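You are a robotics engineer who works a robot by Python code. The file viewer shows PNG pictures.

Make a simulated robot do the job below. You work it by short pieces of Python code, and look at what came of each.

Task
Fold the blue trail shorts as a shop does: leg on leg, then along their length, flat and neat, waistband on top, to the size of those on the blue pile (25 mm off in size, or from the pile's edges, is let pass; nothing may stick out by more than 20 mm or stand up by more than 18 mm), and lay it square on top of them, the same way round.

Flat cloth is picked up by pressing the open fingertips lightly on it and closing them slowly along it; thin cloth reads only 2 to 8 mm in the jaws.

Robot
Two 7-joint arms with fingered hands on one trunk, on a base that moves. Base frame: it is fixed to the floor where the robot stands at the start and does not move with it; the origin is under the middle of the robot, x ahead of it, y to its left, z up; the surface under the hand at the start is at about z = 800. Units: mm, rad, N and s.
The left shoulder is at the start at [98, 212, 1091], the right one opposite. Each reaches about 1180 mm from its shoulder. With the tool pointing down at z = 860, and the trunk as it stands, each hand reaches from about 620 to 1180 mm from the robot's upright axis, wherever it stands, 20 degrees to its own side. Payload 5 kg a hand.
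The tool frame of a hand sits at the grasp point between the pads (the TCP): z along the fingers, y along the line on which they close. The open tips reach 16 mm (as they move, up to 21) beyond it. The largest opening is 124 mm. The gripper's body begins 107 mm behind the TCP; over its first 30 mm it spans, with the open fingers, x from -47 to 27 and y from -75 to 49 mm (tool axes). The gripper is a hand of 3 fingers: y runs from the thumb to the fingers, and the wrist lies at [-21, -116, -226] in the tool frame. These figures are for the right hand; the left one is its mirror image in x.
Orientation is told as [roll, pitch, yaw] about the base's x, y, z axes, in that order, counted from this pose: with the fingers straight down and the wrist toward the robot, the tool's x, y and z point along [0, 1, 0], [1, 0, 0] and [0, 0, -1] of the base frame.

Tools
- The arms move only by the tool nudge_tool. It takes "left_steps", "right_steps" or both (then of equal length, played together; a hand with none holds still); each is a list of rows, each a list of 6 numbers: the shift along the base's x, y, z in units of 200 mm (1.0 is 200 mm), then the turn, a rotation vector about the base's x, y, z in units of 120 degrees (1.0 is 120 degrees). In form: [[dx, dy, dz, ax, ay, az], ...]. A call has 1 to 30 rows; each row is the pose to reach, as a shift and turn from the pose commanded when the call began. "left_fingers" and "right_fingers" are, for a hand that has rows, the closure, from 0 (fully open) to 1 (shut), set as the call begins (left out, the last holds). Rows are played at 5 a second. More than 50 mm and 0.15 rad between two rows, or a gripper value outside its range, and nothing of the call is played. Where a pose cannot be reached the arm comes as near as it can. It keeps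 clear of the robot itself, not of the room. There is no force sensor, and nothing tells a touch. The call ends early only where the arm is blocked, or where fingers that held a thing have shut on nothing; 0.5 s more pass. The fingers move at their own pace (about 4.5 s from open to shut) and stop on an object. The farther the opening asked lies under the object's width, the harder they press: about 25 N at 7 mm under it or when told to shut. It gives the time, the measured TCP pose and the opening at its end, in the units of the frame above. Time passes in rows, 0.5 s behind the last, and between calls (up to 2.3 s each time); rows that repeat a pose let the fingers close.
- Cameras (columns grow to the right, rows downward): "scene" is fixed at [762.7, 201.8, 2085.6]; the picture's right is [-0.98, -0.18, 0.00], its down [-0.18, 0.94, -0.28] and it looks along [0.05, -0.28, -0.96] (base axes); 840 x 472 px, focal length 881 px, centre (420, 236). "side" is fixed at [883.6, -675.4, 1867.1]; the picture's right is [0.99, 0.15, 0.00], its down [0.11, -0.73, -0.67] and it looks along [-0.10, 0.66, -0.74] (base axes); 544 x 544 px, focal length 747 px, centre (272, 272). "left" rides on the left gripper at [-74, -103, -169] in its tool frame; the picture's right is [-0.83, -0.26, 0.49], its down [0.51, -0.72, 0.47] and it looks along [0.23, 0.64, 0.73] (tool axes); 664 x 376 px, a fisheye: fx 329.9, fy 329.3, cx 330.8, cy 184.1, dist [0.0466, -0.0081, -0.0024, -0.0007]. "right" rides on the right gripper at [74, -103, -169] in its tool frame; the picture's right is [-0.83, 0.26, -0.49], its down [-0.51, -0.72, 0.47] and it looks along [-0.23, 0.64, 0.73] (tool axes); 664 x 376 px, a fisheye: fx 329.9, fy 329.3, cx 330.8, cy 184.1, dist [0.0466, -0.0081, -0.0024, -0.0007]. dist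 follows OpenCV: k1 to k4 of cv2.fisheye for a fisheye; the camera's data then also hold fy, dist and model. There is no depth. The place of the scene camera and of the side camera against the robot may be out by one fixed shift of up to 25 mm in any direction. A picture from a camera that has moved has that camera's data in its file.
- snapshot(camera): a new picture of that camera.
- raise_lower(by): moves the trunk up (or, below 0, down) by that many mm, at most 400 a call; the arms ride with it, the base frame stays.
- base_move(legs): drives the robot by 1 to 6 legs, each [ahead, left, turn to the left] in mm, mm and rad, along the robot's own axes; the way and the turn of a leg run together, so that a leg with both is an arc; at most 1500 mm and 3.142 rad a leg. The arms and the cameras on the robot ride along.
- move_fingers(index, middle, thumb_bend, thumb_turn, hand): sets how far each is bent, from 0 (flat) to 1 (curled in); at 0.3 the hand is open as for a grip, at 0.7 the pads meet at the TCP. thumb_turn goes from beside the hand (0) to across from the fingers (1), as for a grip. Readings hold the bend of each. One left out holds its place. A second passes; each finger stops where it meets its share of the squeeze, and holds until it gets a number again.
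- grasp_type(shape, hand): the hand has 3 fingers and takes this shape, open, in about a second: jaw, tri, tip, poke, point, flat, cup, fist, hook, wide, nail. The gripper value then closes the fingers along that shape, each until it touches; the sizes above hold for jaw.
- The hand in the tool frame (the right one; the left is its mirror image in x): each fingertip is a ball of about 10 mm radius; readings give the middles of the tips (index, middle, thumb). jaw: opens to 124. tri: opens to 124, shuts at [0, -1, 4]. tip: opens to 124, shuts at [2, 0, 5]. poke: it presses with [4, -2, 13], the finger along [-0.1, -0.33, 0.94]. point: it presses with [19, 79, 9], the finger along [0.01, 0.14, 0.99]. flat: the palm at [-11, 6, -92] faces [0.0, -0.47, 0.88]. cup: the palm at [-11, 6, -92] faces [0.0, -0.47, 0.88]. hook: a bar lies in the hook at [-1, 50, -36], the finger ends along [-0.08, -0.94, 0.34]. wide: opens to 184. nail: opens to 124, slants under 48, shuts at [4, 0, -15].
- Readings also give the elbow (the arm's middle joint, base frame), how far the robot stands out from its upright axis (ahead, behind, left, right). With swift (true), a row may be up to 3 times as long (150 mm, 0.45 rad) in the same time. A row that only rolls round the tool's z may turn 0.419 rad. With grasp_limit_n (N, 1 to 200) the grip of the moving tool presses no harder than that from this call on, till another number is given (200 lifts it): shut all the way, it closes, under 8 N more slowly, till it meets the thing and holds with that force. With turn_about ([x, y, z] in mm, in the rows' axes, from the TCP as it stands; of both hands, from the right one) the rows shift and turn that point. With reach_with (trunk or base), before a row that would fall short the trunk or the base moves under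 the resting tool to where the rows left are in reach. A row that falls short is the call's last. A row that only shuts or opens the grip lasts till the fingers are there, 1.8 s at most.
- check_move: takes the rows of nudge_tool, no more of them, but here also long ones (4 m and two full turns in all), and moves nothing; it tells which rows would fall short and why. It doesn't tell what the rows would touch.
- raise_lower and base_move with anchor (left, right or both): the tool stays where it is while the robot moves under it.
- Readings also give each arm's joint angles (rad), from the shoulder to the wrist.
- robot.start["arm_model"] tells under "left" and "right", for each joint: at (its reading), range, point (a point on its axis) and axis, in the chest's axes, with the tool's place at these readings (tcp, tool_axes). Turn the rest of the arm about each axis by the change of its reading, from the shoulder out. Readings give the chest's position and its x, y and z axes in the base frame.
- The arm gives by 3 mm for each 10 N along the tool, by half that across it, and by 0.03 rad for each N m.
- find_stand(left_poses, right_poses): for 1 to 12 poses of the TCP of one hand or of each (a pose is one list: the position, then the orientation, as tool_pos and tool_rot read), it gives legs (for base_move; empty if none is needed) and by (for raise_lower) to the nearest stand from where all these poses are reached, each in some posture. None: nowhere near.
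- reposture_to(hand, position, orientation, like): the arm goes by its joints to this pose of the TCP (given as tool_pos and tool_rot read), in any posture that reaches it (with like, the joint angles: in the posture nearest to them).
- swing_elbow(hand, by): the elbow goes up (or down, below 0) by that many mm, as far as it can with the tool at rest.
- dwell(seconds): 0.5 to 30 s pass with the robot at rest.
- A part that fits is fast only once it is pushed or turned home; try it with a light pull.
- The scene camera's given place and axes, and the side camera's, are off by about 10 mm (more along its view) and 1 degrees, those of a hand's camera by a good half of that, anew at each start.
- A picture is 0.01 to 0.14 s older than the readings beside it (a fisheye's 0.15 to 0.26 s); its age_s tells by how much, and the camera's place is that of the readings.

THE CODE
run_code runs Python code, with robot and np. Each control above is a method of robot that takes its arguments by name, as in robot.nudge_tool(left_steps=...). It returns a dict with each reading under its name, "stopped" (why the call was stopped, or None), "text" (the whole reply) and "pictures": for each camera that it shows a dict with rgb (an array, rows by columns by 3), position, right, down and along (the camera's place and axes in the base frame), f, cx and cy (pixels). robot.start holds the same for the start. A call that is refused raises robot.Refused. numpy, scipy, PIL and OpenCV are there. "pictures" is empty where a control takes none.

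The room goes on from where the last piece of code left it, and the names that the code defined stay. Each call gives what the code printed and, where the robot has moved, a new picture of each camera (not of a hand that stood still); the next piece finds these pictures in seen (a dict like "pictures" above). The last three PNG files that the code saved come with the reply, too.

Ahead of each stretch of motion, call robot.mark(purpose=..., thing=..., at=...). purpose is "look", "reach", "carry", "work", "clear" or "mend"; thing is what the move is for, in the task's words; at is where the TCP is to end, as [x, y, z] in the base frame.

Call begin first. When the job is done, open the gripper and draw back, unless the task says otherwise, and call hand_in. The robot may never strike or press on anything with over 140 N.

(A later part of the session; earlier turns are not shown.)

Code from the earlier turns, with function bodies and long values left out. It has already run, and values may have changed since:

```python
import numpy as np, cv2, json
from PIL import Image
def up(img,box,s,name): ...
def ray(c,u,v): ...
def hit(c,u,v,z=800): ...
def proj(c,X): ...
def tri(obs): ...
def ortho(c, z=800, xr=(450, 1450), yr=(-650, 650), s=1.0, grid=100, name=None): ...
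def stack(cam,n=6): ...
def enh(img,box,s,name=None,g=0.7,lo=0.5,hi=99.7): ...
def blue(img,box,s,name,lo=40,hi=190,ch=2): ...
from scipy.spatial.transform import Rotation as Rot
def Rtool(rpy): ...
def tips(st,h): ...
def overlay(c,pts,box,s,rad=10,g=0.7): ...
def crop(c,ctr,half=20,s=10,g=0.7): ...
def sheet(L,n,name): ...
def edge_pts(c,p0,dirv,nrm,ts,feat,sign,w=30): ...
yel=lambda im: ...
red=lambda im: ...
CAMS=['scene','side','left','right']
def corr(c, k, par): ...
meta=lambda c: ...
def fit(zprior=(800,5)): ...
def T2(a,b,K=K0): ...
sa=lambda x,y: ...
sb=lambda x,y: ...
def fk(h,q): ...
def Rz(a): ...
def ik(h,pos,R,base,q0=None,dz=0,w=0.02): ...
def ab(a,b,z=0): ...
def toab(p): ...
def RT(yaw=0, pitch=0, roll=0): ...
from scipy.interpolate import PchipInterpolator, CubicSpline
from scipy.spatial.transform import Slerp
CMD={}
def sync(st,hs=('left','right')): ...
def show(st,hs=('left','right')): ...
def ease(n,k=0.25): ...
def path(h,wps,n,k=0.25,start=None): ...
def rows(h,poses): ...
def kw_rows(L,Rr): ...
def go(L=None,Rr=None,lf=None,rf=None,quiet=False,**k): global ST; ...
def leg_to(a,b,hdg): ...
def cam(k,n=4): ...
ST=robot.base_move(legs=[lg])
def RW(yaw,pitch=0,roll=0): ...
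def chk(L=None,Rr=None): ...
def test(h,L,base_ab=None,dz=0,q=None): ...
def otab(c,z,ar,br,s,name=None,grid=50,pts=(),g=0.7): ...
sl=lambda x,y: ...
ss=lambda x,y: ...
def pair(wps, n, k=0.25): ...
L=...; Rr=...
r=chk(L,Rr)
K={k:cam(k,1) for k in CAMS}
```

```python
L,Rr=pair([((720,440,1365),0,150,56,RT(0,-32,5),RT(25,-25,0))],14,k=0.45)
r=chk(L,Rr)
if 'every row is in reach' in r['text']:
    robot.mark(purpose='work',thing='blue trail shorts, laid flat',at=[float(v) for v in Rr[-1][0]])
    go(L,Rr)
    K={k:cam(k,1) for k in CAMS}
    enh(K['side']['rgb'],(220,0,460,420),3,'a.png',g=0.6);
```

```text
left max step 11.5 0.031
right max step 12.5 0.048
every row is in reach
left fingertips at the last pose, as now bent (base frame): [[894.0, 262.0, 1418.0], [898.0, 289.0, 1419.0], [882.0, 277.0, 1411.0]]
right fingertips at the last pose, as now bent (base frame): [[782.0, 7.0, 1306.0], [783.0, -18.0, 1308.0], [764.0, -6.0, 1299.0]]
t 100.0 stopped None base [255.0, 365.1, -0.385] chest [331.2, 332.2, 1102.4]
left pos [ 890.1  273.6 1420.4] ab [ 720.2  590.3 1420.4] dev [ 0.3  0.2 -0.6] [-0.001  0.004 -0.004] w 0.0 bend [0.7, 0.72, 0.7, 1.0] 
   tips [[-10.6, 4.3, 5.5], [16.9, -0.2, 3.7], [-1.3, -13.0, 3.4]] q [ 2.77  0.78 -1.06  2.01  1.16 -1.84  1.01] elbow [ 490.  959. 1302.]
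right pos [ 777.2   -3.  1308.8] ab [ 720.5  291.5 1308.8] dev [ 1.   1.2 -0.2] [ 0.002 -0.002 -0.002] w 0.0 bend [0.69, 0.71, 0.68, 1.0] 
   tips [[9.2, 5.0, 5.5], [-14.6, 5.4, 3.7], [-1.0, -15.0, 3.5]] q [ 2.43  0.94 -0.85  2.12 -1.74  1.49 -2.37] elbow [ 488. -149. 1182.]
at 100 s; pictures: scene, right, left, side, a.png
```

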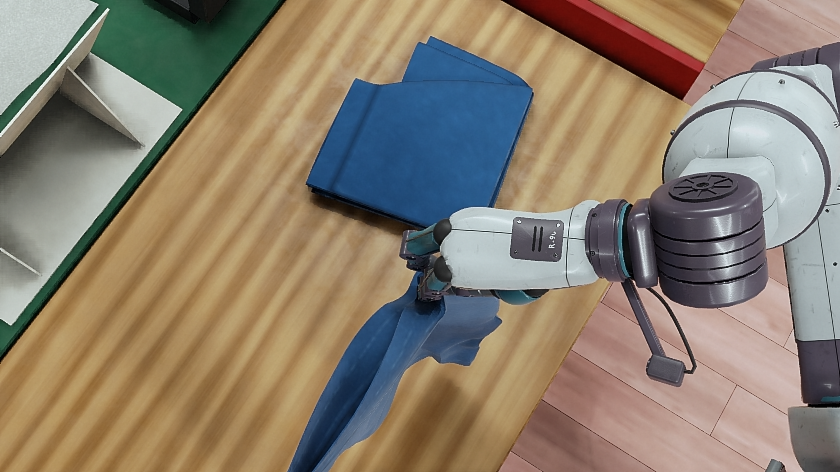

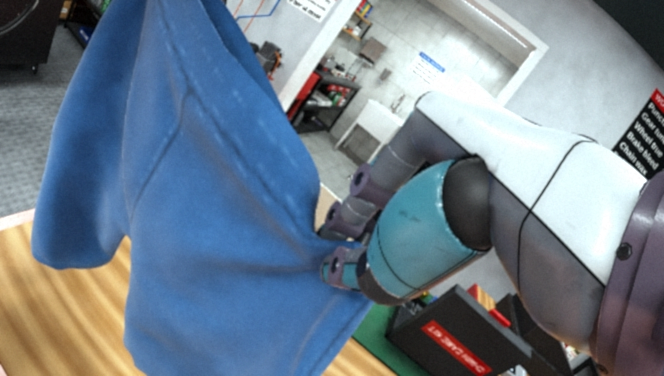

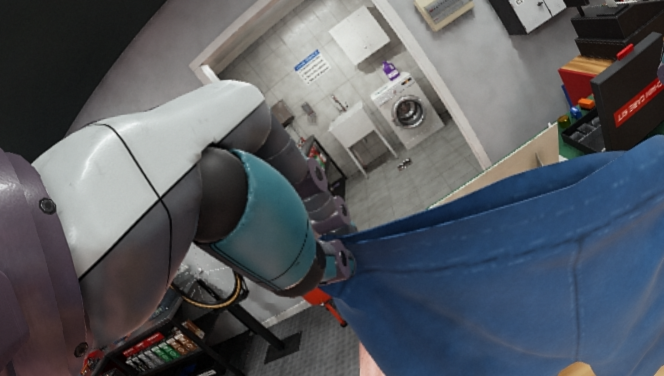

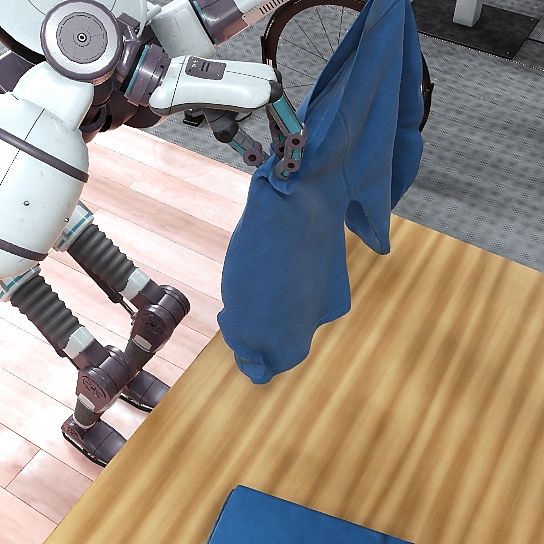

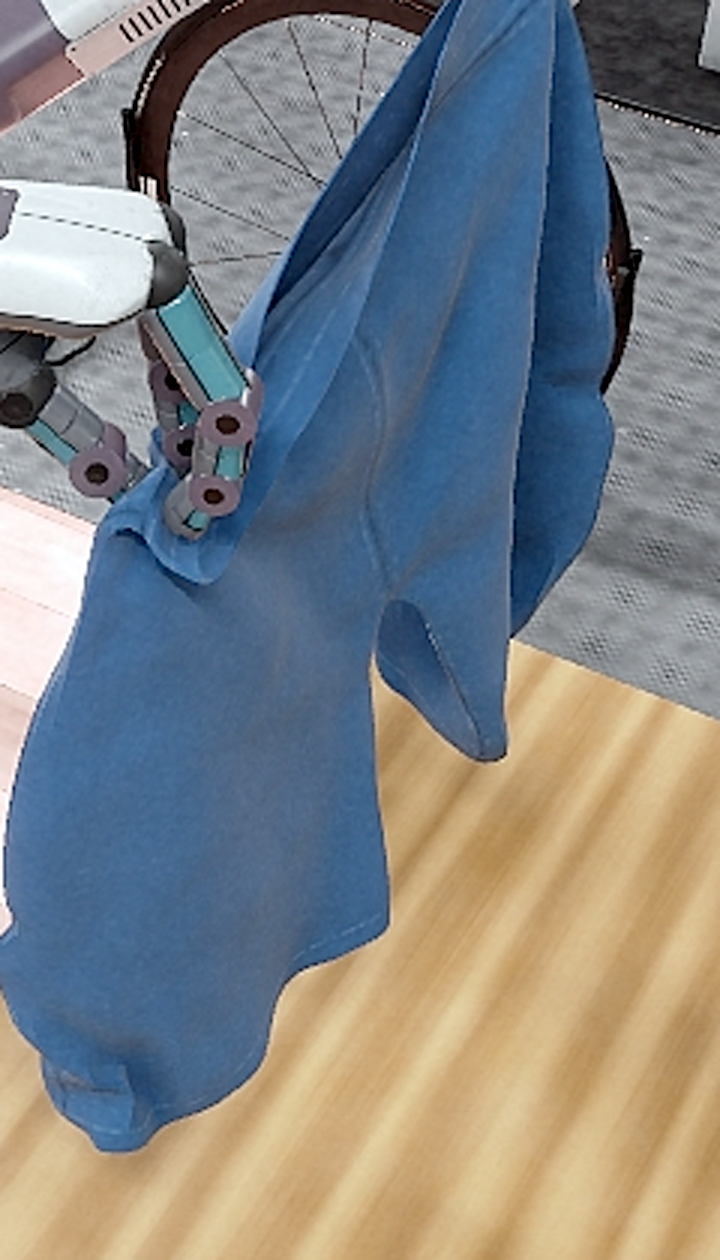

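```python
L,Rr=pair([((680,440,1295),0,156,38,RT(0,-32,5),RT(25,-28,0)),
           ((720,455,1235),0,160,8,RT(0,-28,5),RT(20,-25,0)),
           ((850,465,1150),-1,161,0,RT(0,-15,0),RT(12,-12,0)),
           ((1020,470,1010),-2,162,0,RT(0,-3,0),RT(5,0,0)),
           ((1130,470,890),-3,162,0,RT(0,3,0),RT(0,0,0)),
           ((1170,470,835),-3,162,0,RT(0,5,0),RT(0,0,0))],28,k=0.2)
r=chk(L,Rr)
if 'every row is in reach' in r['text']:
    robot.mark(purpose='work',thing='blue trail shorts, laid flat',at=[float(v) for v in Rr[-1][0]])
    go(L,Rr)
    K={k:cam(k,3) for k in CAMS}
    Image.fromarray(np.hstack([otab(K[k],805,(530,1270),(100,830),1.15) for k in ('scene','side')])).save('a.png')
```

```text
left max step 38.4 0.053
right max step 35.2 0.058
every row is in reach
left fingertips at the last pose, as now bent (base frame): [[1330.0, 128.0, 829.0], [1336.0, 155.0, 831.0], [1318.0, 143.0, 832.0]]
right fingertips at the last pose, as now bent (base frame): [[1199.0, -146.0, 830.0], [1191.0, -170.0, 831.0], [1178.0, -149.0, 831.0]]
t 108.6 stopped None base [254.9, 365.1, -0.385] chest [330.9, 332.1, 1102.7]
left pos [1330.4  138.9  835. ] ab [1178.7  632.3  835. ] dev [0.4 0.4 0. ] [ 0.001 -0.005 -0.004] w 0.0 bend [0.7, 0.72, 0.7, 1.0] 
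   tips [[-10.6, 4.3, 5.5], [16.7, -1.4, 3.6], [-1.3, -13.0, 3.4]] q [ 2.09  0.34 -1.33  0.72  1.14 -1.11  0.4 ] elbow [ 657.  774. 1051.]
right pos [1191.7 -154.   834.8] ab [1161.3  308.7  834.8] dev [-0.   0.5 -0.2] [-0.005 -0.002  0.001] w 0.0 bend [0.7, 0.71, 0.68, 1.0] 
   tips [[9.2, 5.0, 5.5], [-14.6, 5.4, 3.7], [-2.3, -15.0, 4.2]] q [ 2.05  0.36 -1.31  0.95 -2.18  1.11 -2.51] elbow [ 653.   83. 1031.]
at 109 s; pictures: scene, right, left, side, a.png
```

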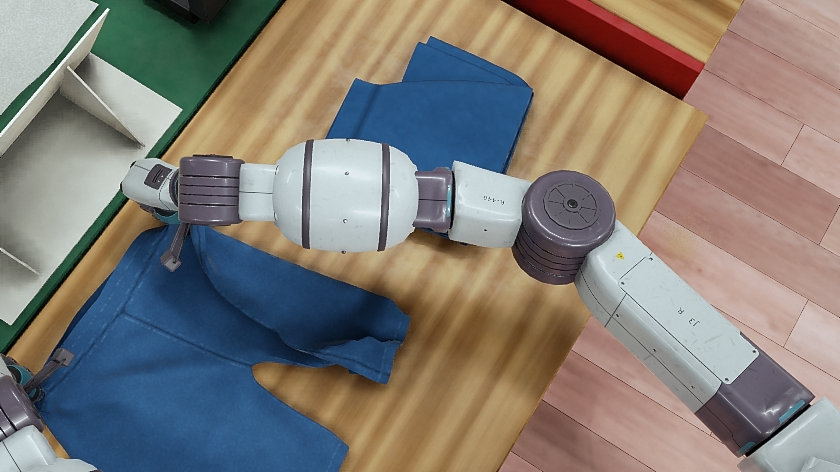

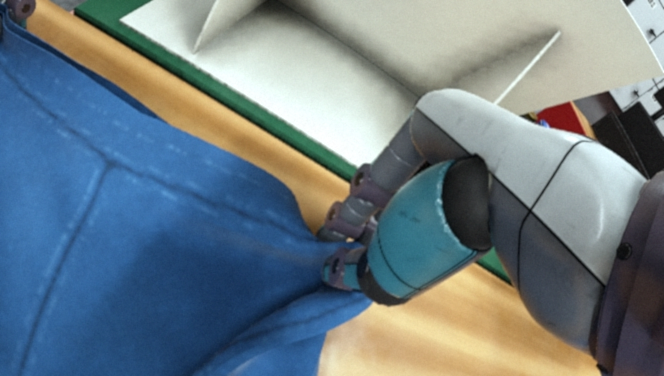

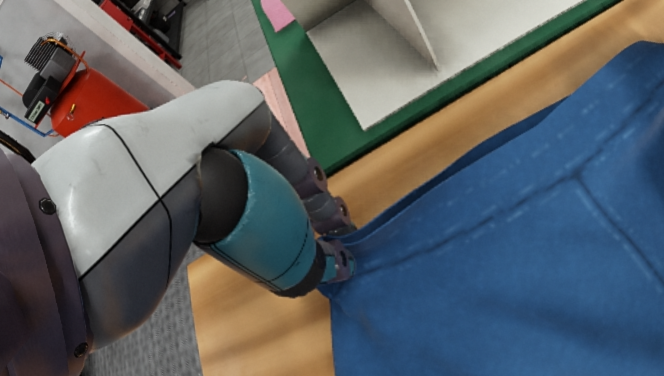

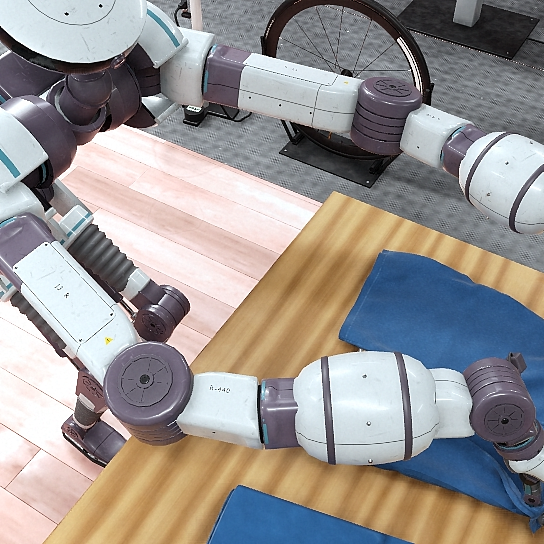

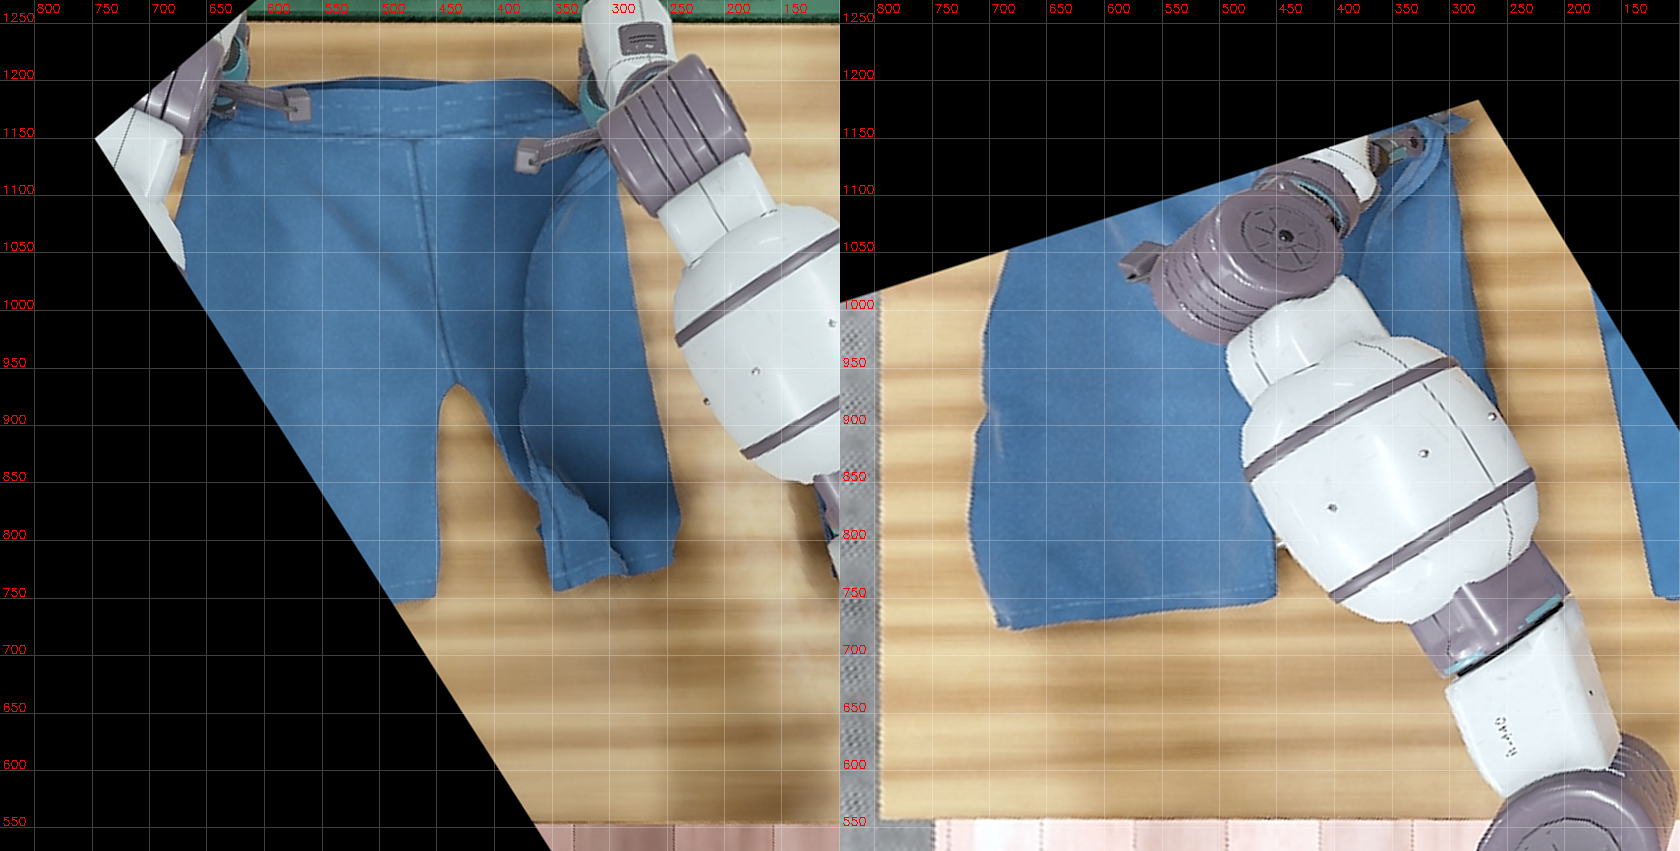

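```python
K={k:cam(k,10) for k in CAMS}
enh(K['scene']['rgb'],(270,280,420,400),8,'a.png',g=0.6);
enh(K['side']['rgb'],(330,235,544,355),5.5,'b.png',g=0.6);
```

```text
at 109 s; pictures: a.png, b.png
```

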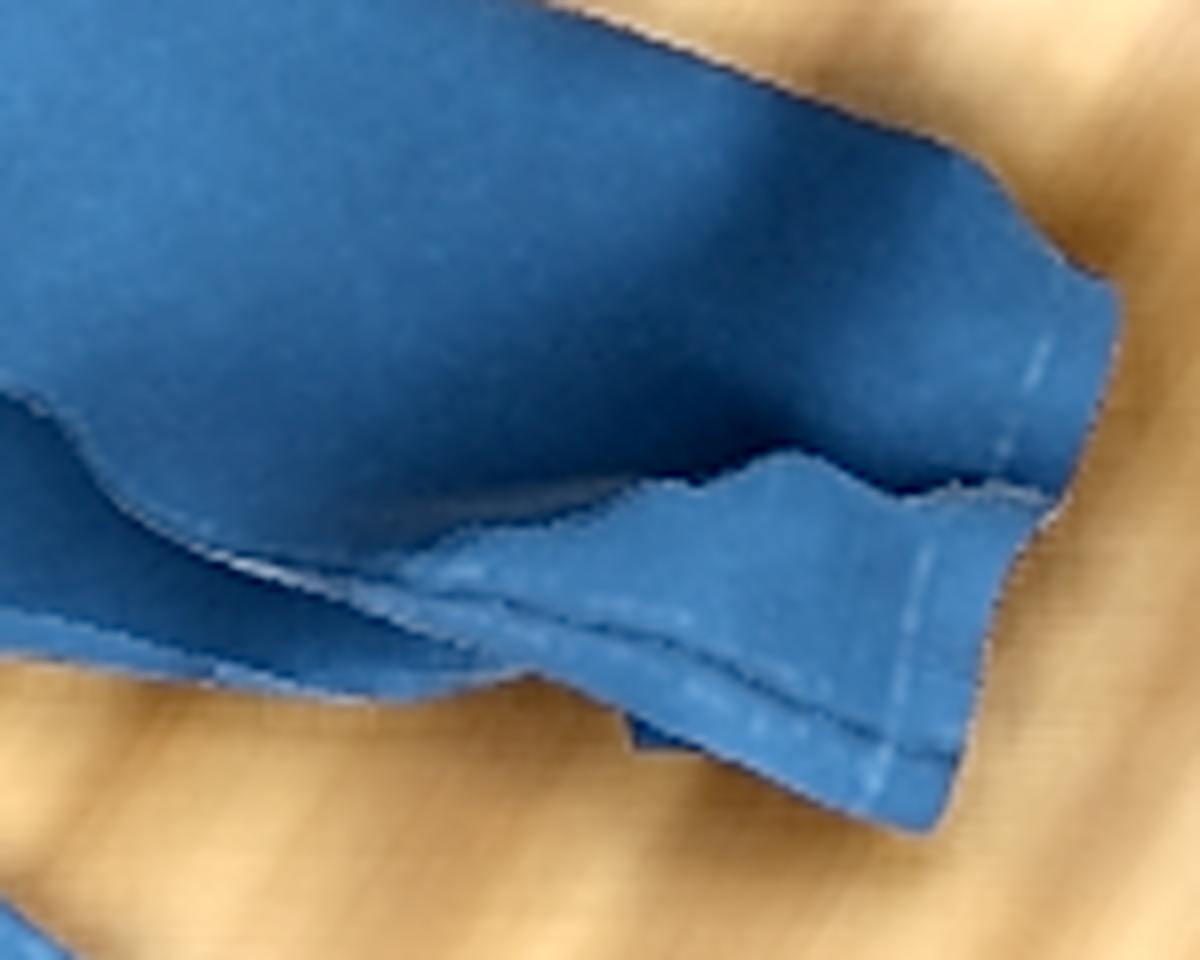

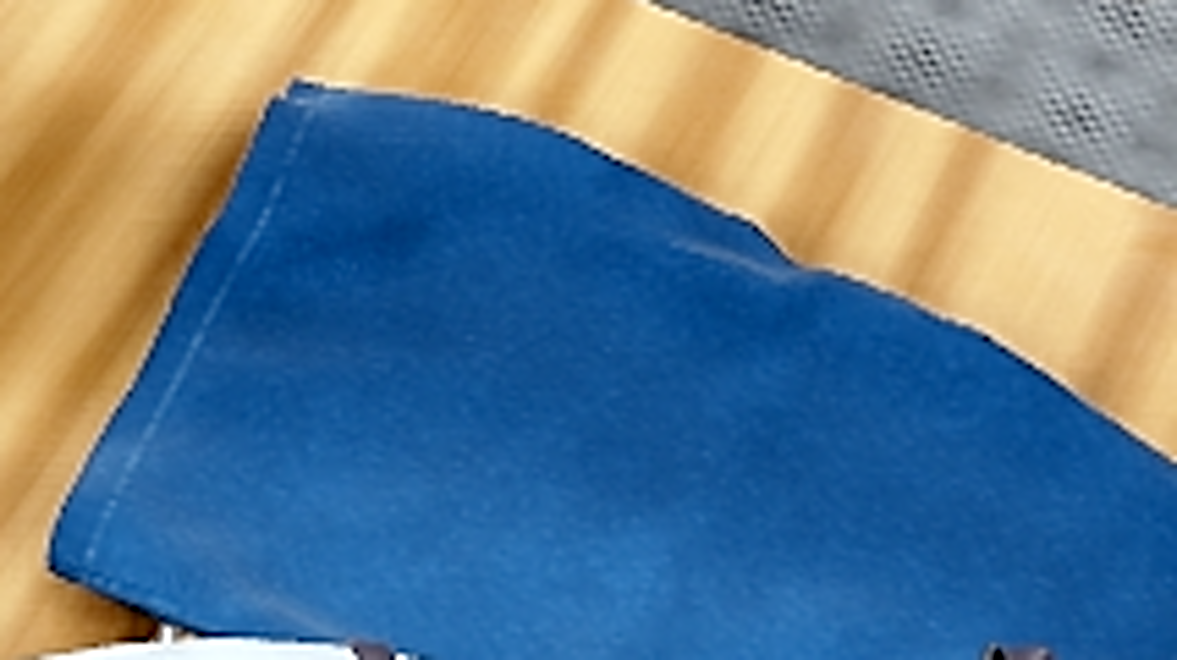

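```python
robot.mark(purpose='mend',thing='folded-over right leg of the blue trail shorts',at=[float(v) for v in ab(770,300,930)])
p=toab(CMD['right'][0])
go(None,path('right',[(ab(p[0]+3,p[1]-4,821),RT(0))],3))
Rr=[CMD['right']]*6+path('right',[(ab(p[0],p[1]-6,880),RT(0)),(ab(1000,290,960),RT(0)),(ab(760,290,940),RT(0))],16)
r=chk(None,Rr)
go(None,Rr,rf=0.55)
K={k:cam(k,6) for k in CAMS}
Image.fromarray(np.hstack([otab(K[k],805,(630,1270),(130,580),1.3) for k in ('scene','side','right')])).save('a.png')
enh(K['side']['rgb'],(290,340,460,480),7,'b.png',g=0.6);
enh(K['right']['rgb'],(150,100,450,376),4,'c.png',g=0.6);
```

```text
t 109.8 stopped None base [254.9, 365.1, -0.385] chest [330.9, 332.3, 1102.7]
right pos [1192.8 -158.1  821.1] ab [1163.8  305.3  821.1] dev [-0.2  1.3  0.1] [-0.005 -0.002  0.001] w 0.0 bend [0.7, 0.71, 0.68, 1.0] 
   tips [[9.2, 5.0, 5.5], [-14.6, 5.4, 3.7], [-2.3, -15.0, 4.2]] q [ 2.03  0.36 -1.31  0.94 -2.18  1.09 -2.52] elbow [ 652.   85. 1025.]
right max step 46.9 0.000
every row is in reach
right fingertips at the last pose, as now bent (base frame): [[821.0, -11.0, 935.0], [812.0, -35.0, 936.0], [799.0, -15.0, 936.0]]
t 115.4 stopped None base [255.0, 365.1, -0.385] chest [330.9, 332.3, 1102.6]
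right pos [812.8 -17.9 940.2] ab [759.1 291.2 940.2] dev [-0.4  1.5  0.2] [-0.    -0.005  0.001] w 56.0 bend [0.52, 0.52, 0.5, 1.0] 
   tips [[8.0, 38.3, 4.8], [-16.1, 37.6, 4.9], [-0.7, -39.2, 2.7]] q [ 2.05  0.92 -1.21  2.27 -2.12  1.63 -1.89] elbow [ 512. -140. 1056.]
at 115 s; pictures: scene, right, side, a.png, b.png, c.png
```

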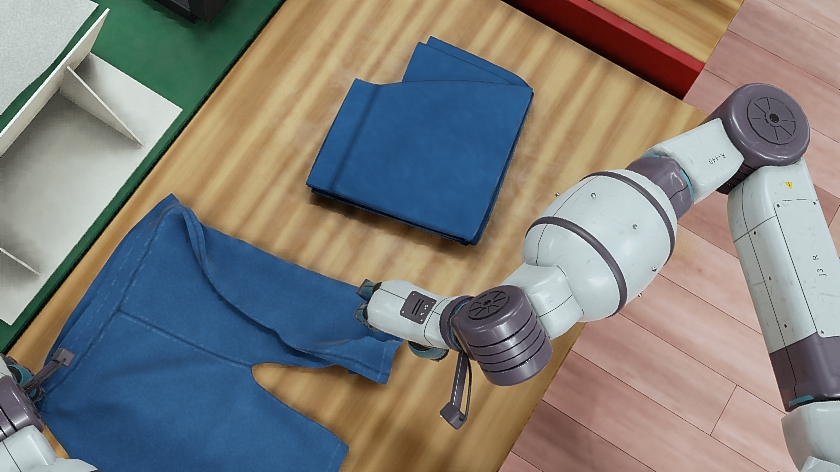

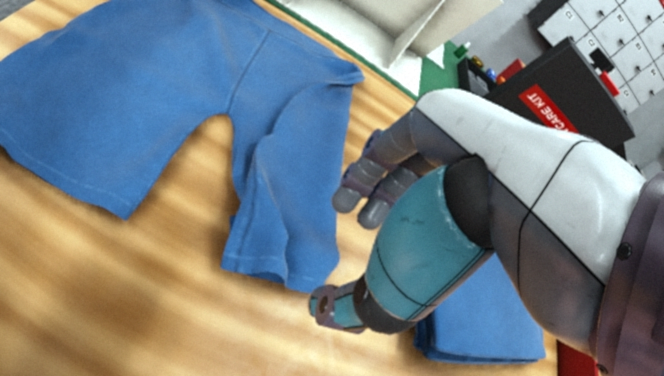

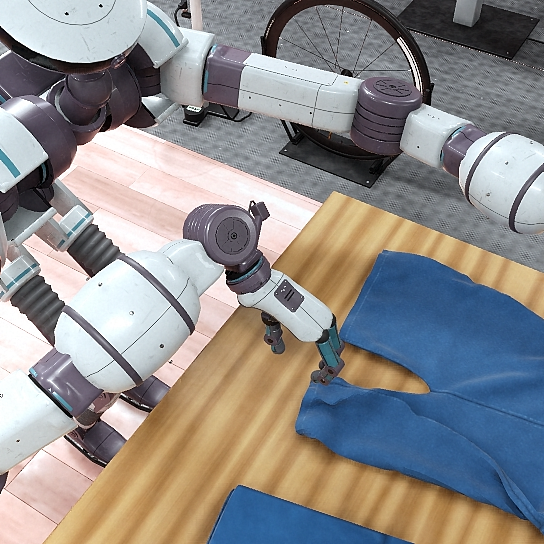

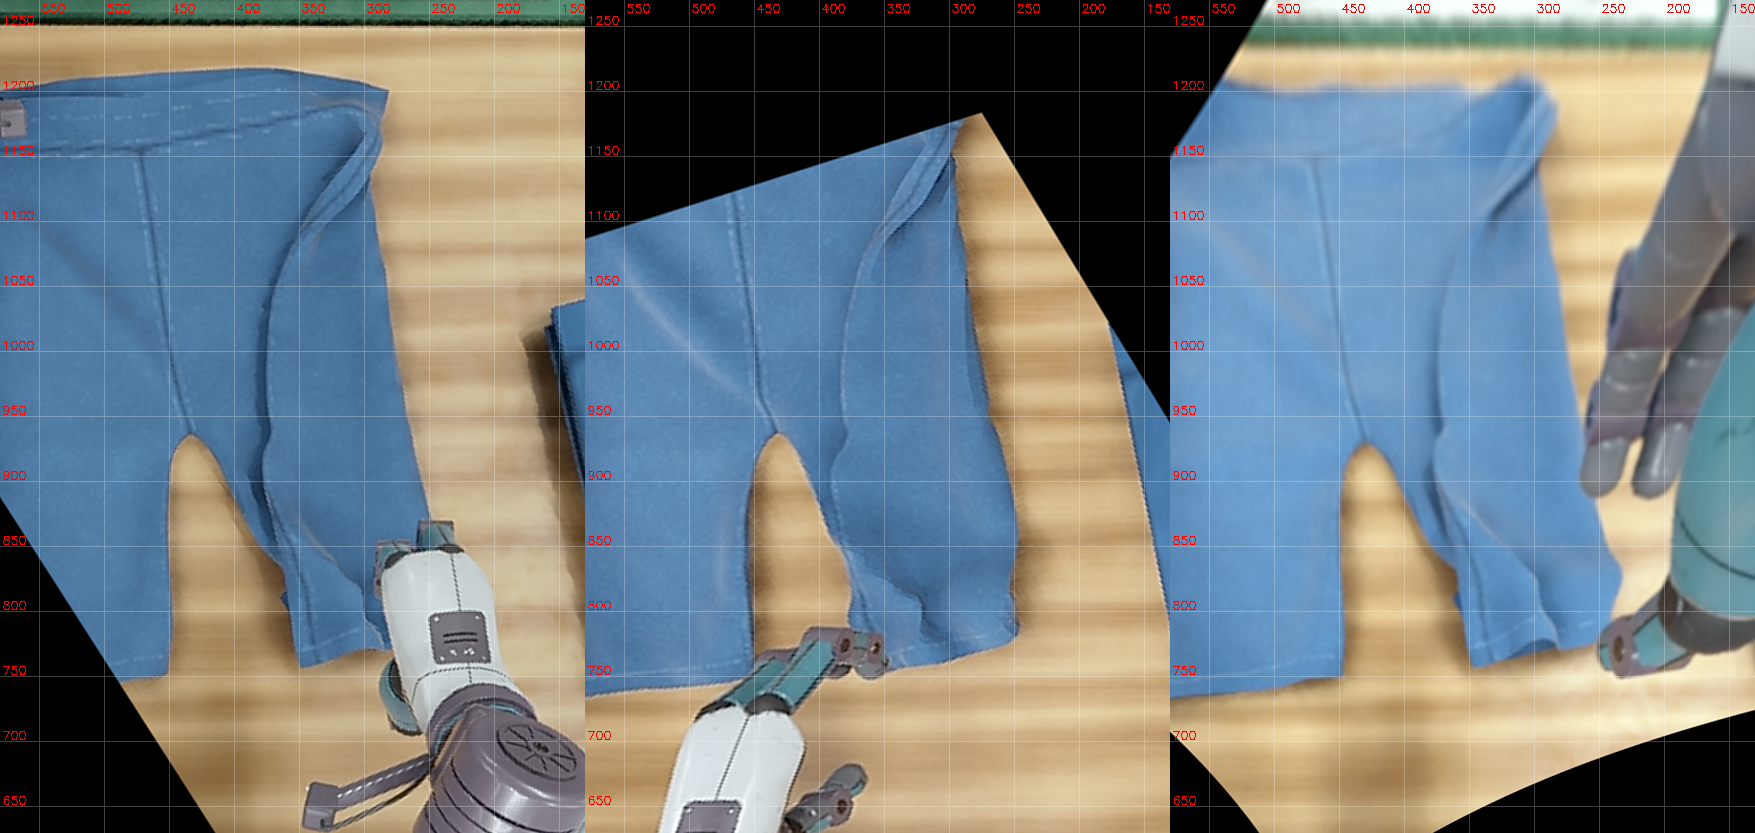

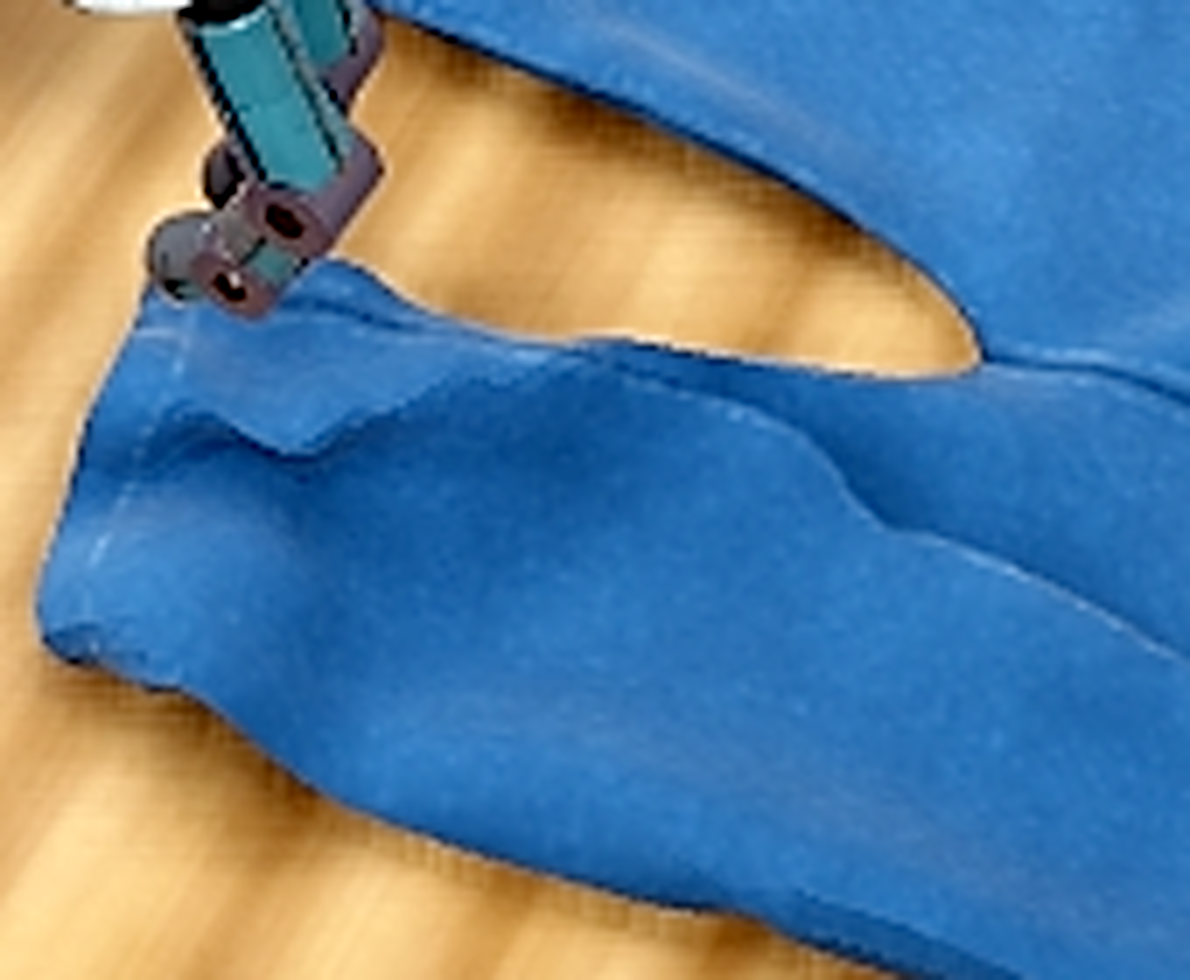

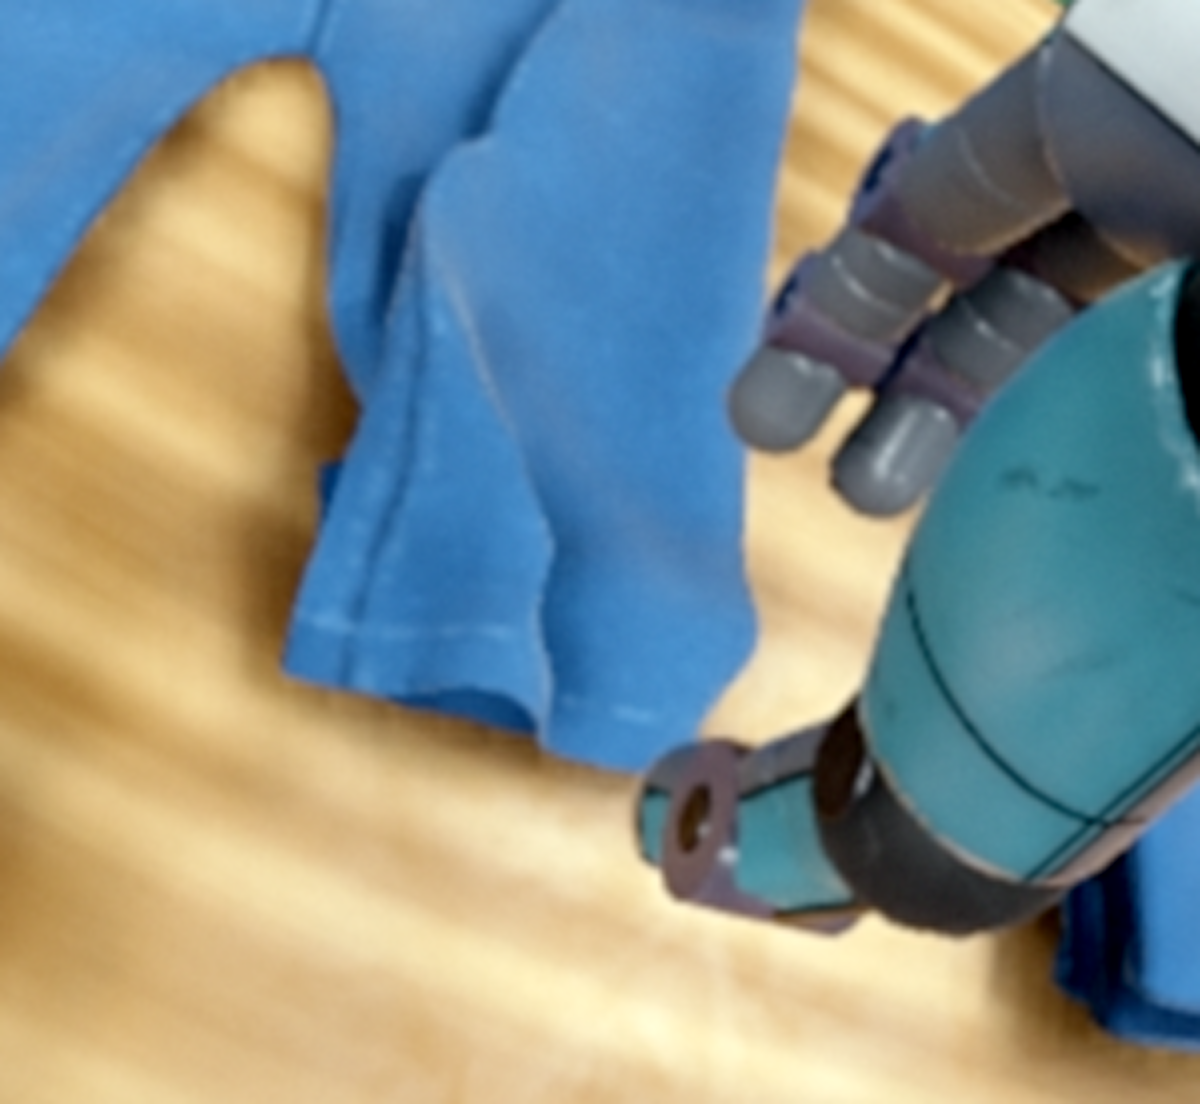

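```python
sc=lambda x,y:(270+x/8,280+y/8);rc=lambda x,y:(150+x/4,100+y/4);sd=lambda x,y:(290+x/7,340+y/7)
print('HO2',*[ (toab(X),r) for X,r in [tri([(K['scene'],*sc(935,835)),(K['right'],*rc(281,672))])]])
print('peek',*[ (toab(X),r) for X,r in [tri([(K['scene'],*sc(633,750)),(K['right'],*rc(320,500))])]])
print('peek2',*[ (toab(X),r) for X,r in [tri([(K['scene'],*sc(625,712)),(K['right'],*rc(320,463))])]])
print('seam/hemstitch',*[ (toab(X),r) for X,r in [tri([(K['scene'],*sc(893,745)),(K['right'],*rc(352,628))])]])
print('ridge peak',*[ (toab(X),r) for X,r in [tri([(K['scene'],*sc(795,450)),(K['right'],*rc(553,540)),(K['side'],*sd(295,457))])]])
print('hem cross',*[ (toab(X),r) for X,r in [tri([(K['scene'],*sc(1055,505)),(K['right'],*rc(540,748)),(K['side'],*sd(78,465))])]])
print('fold end',*[ (toab(X),r) for X,r in [tri([(K['scene'],*sc(1118,288)),(K['side'],*sd(42,635))])]])
print('seam notch',*[ (toab(X),r) for X,r in [tri([(K['scene'],*sc(55,420)),(K['right'],*rc(492,135)),(K['side'],*sd(880,525))])]])
print('crotch',*[ (toab(X),r) for X,r in [tri([(K['right'],*rc(312,55)),(K['side'],*sd(982,355))])]])
```

```text
HO2 (array([754.9, 348.1, 809.6]), [array([ 0.1, -0.1]), array([-0.2, -0.1])])
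peek (array([814.4, 360.4, 779.3]), [array([ 0.7, -1.5]), array([-2.1, -0.8])])
peek2 (array([816.5, 361.2, 796.3]), [array([-0.5,  1.3]), array([1.8, 0.6])])
seam/hemstitch (array([769.2, 339.1, 820.3]), [array([ 0.3, -0.4]), array([-0.7, -0.3])])
ridge peak (array([812.8, 305.7, 830.3]), [array([-0.1, -0.1]), array([-0.7, -2.1]), array([-1.4,  0.4])])
hem cross (array([767.5, 285.9, 816.7]), [array([0.9, 0. ]), array([-0.7, -2.5]), array([-0.7,  0.3])])
fold end (array([782. , 245.7, 811.8]), [array([-0.3, -0. ]), array([-0.3, -0. ])])
seam notch (array([934.8, 371. , 813.2]), [array([-0.2, -1.5]), array([-1.8, -1.1]), array([-1. ,  0.2])])
crotch (array([935.8, 432.4, 802.8]), [array([-0.7, -1.8]), array([-1.,  1.])])
at 115 s; pictures: none, as the robot has not moved
```

```python
test('right',[((765,310,900),RT(-50)),((775,326,815),RT(-85)),((790,250,930),RT(-85)),((795,180,880),RT(-85))])
Rr=path('right',[(ab(770,318,905),RT(-65)),(ab(775,326,850),RT(-85))],14)
r=chk(None,Rr)
if 'every row is in reach' in r['text']:
    robot.mark(purpose='mend',thing='folded-over right leg of the blue trail shorts',at=[float(v) for v in ab(775,326,814)])
    go(None,Rr,rf=0.66)
    K={k:cam(k,3) for k in ('side','right')};T=tips(ST,'right')
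    Image.fromarray(np.hstack([otab(K[k],812,(700,900),(220,420),3,pts=[toab(t) for t in T]) for k in ('side','right')])).save('a.png')
```

```text
right (765, 310, 900) err 0 0.00 [ 2.33  0.69 -1.64  2.15 -1.97  1.96 -0.9 ] elbow [ 588.  -49. 1142.] wrist [ 674.  385. 1126.]
right (775, 326, 815) err 0 0.00 [ 2.34  0.51 -1.85  1.92 -1.7   1.96 -0.28] elbow [ 630.   24. 1142.] wrist [ 744.  440. 1040.]
right (790, 250, 930) err 0 0.00 [ 2.59  0.64 -1.91  1.94 -1.59  1.96 -0.47] elbow [ 577.  -33. 1234.] wrist [ 759.  364. 1156.]
right (795, 180, 880) err 0 0.00 [ 2.55  0.76 -1.98  1.97 -1.72  1.89 -0.54] elbow [ 549.  -81. 1206.] wrist [ 764.  294. 1106.]
right max step 19.3 0.137
every row is in reach
right fingertips at the last pose, as now bent (base frame): [[837.0, -30.0, 845.0], [814.0, -22.0, 845.0], [852.0, 46.0, 847.0]]
t 118.6 stopped None base [254.9, 365.1, -0.385] chest [331.6, 332.2, 1101.1]
right pos [840.8   8.7 849.7] ab [774.9 326.4 849.7] dev [ 0.1  0.4 -0.3] [-0.003  0.003  0.003] w 42.8 bend [0.56, 0.57, 0.56, 1.0] 
   tips [[7.3, 31.6, 5.7], [-16.2, 31.1, 4.2], [0.0, -32.0, 3.8]] q [ 2.5   0.47 -1.96  1.92 -1.58  1.88 -0.29] elbow [ 624.   35. 1205.]
at 119 s; pictures: scene, right, side, a.png
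```

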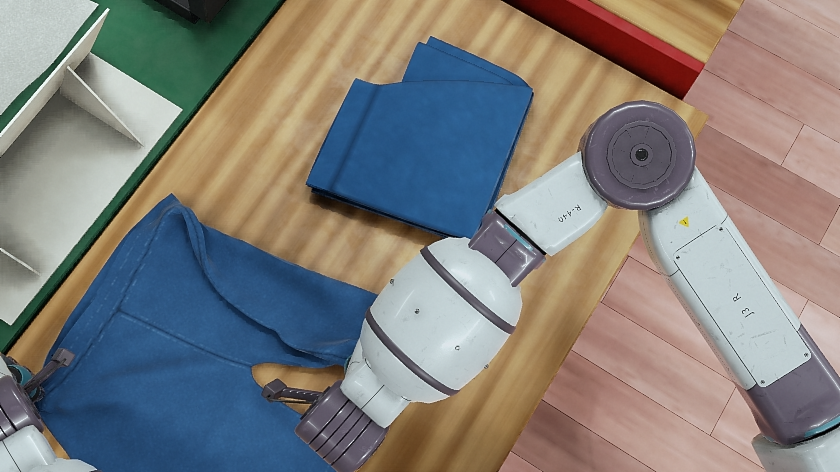

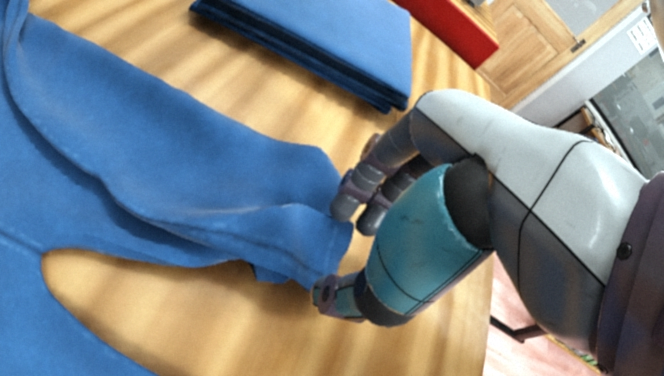

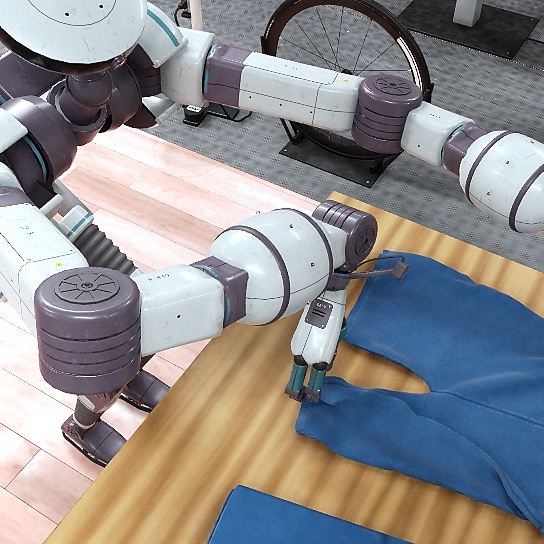

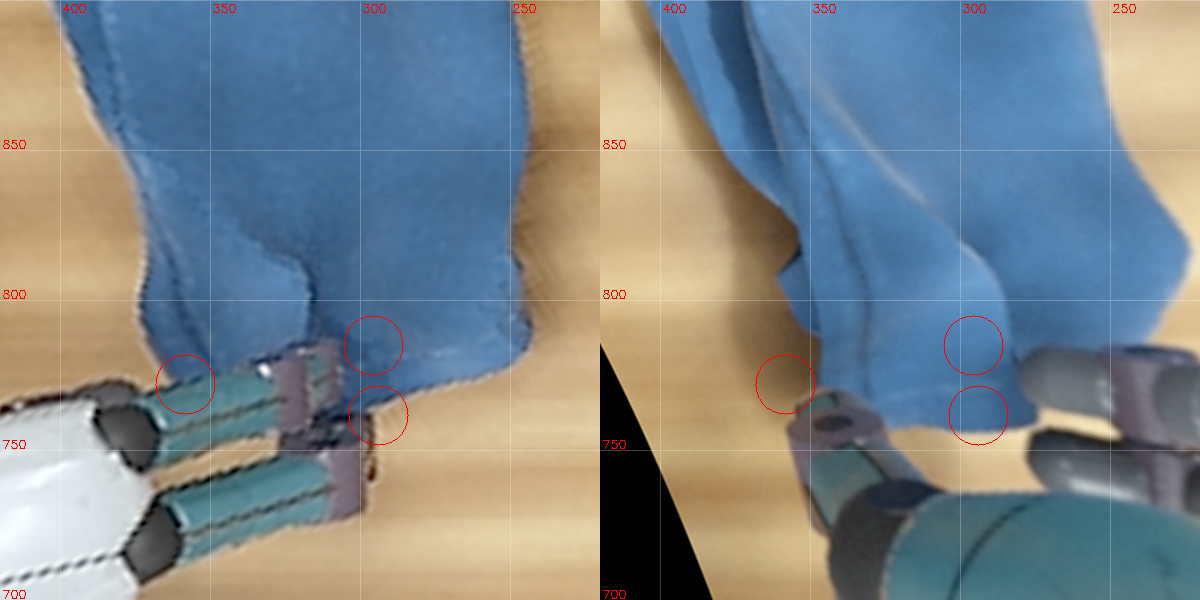

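```python
K={k:cam(k,10) for k in ('side','right')}
enh(K['right']['rgb'],(200,160,380,320),7,'a.png',g=0.55);
```

```text
at 119 s; pictures: a.png
```

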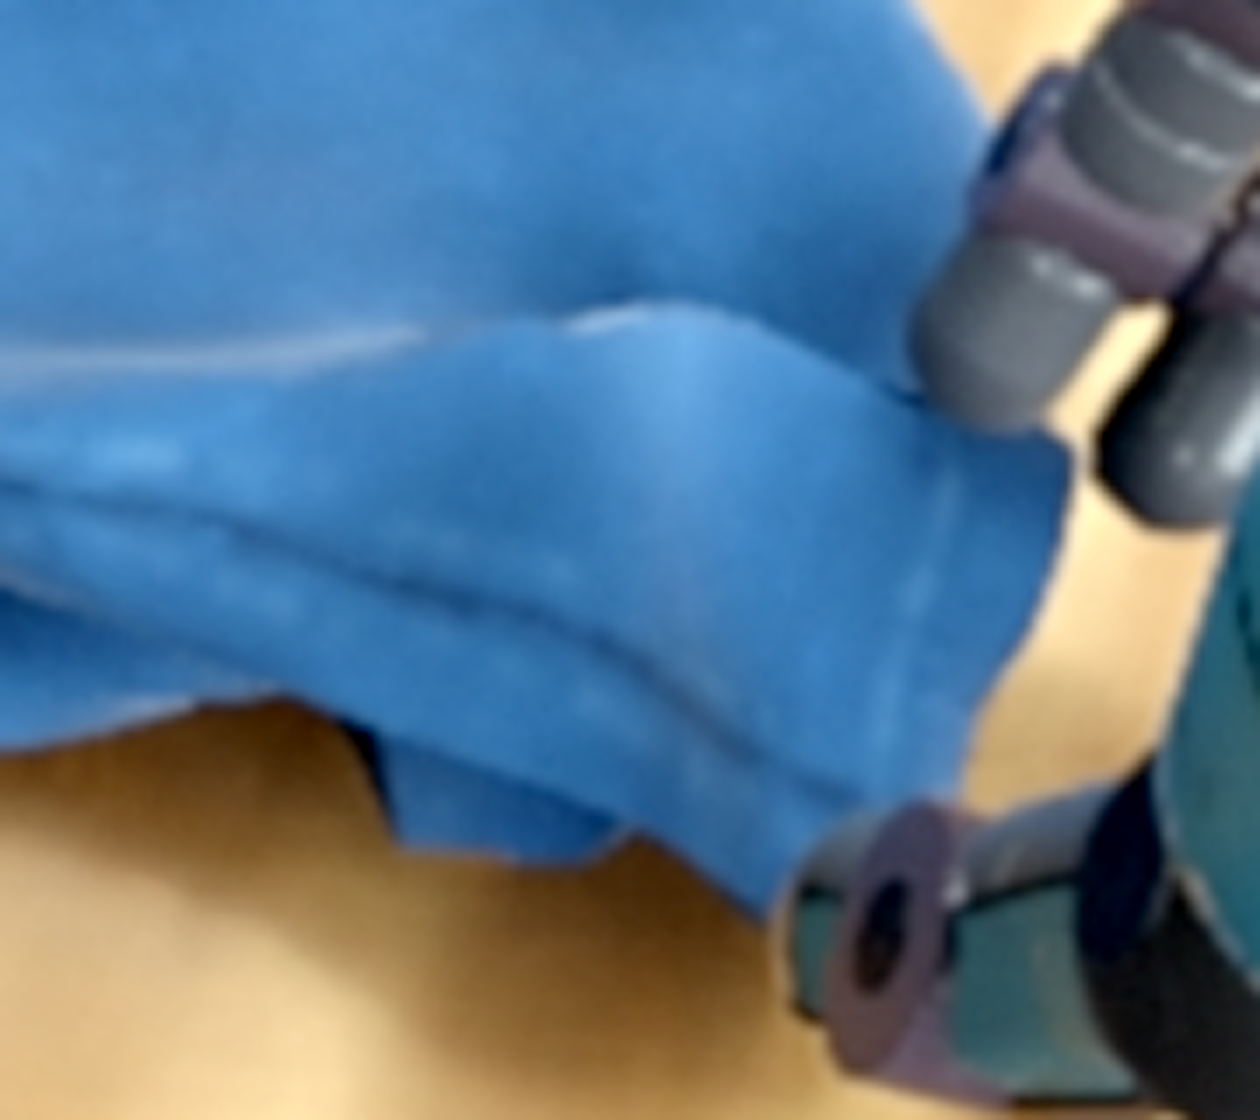

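```python
g=ab(768,328,814)
go(None,path('right',[(g,RT(-85))],5))
go(None,[(g-[0,0,1.5],RT(-85))]*9,rf=1.0)
Rr=path('right',[(ab(770,318,860),RT(-85)),(ab(785,260,925),RT(-78))],8)
r=chk(None,Rr)
robot.mark(purpose='mend',thing='folded-over right leg of the blue trail shorts',at=[float(v) for v in Rr[-1][0]])
go(None,Rr)
```

```text
t 120.0 stopped None base [254.9, 365.1, -0.385] chest [330.4, 332.6, 1103.0]
right pos [835.1  12.9 816.3] ab [768.  328.1 816.3] dev [0.1 0.1 2.3] [-0.011  0.001  0.003] w 43.1 bend [0.56, 0.57, 0.56, 1.0] 
   tips [[7.3, 31.6, 5.7], [-16.2, 31.1, 4.2], [0.0, -32.0, 3.8]] q [ 2.5   0.44 -2.04  1.92 -1.59  1.8  -0.25] elbow [ 629.   48. 1208.]
t 122.3 stopped None base [254.9, 365.1, -0.385] chest [330.2, 332.7, 1103.0]
right pos [834.7  13.2 816.2] ab [767.6 328.3 816.2] dev [-0.3  0.4  3.7] [-0.01   0.001  0.001] w 1.7 bend [0.58, 0.71, 0.7, 1.0] 
   tips [[7.3, 28.5, 4.8], [-15.3, 4.4, 5.7], [-0.1, -9.4, 3.8]] q [ 2.5   0.44 -2.04  1.92 -1.58  1.81 -0.25] elbow [ 630.   48. 1207.]
right max step 23.1 0.031
every row is in reach
right fingertips at the last pose, as now bent (base frame): [[828.0, -85.0, 920.0], [809.0, -57.0, 919.0], [827.0, -46.0, 921.0]]
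t 124.4 stopped None base [255.0, 365.1, -0.385] chest [330.9, 332.2, 1102.7]
right pos [825.4 -55.6 924.8] ab [785.  261.1 924.8] dev [ 0.4  1.  -0.2] [ 0.001 -0.002 -0.001] w 0.3 bend [0.62, 0.73, 0.7, 1.0] 
   tips [[8.8, 23.5, 4.6], [-14.3, -3.3, 2.4], [1.9, 2.8, 0.6]] q [ 2.7   0.59 -2.06  1.98 -1.57  1.81 -0.53] elbow [ 568.  -18. 1278.]
at 124 s; pictures: scene, right, side
```

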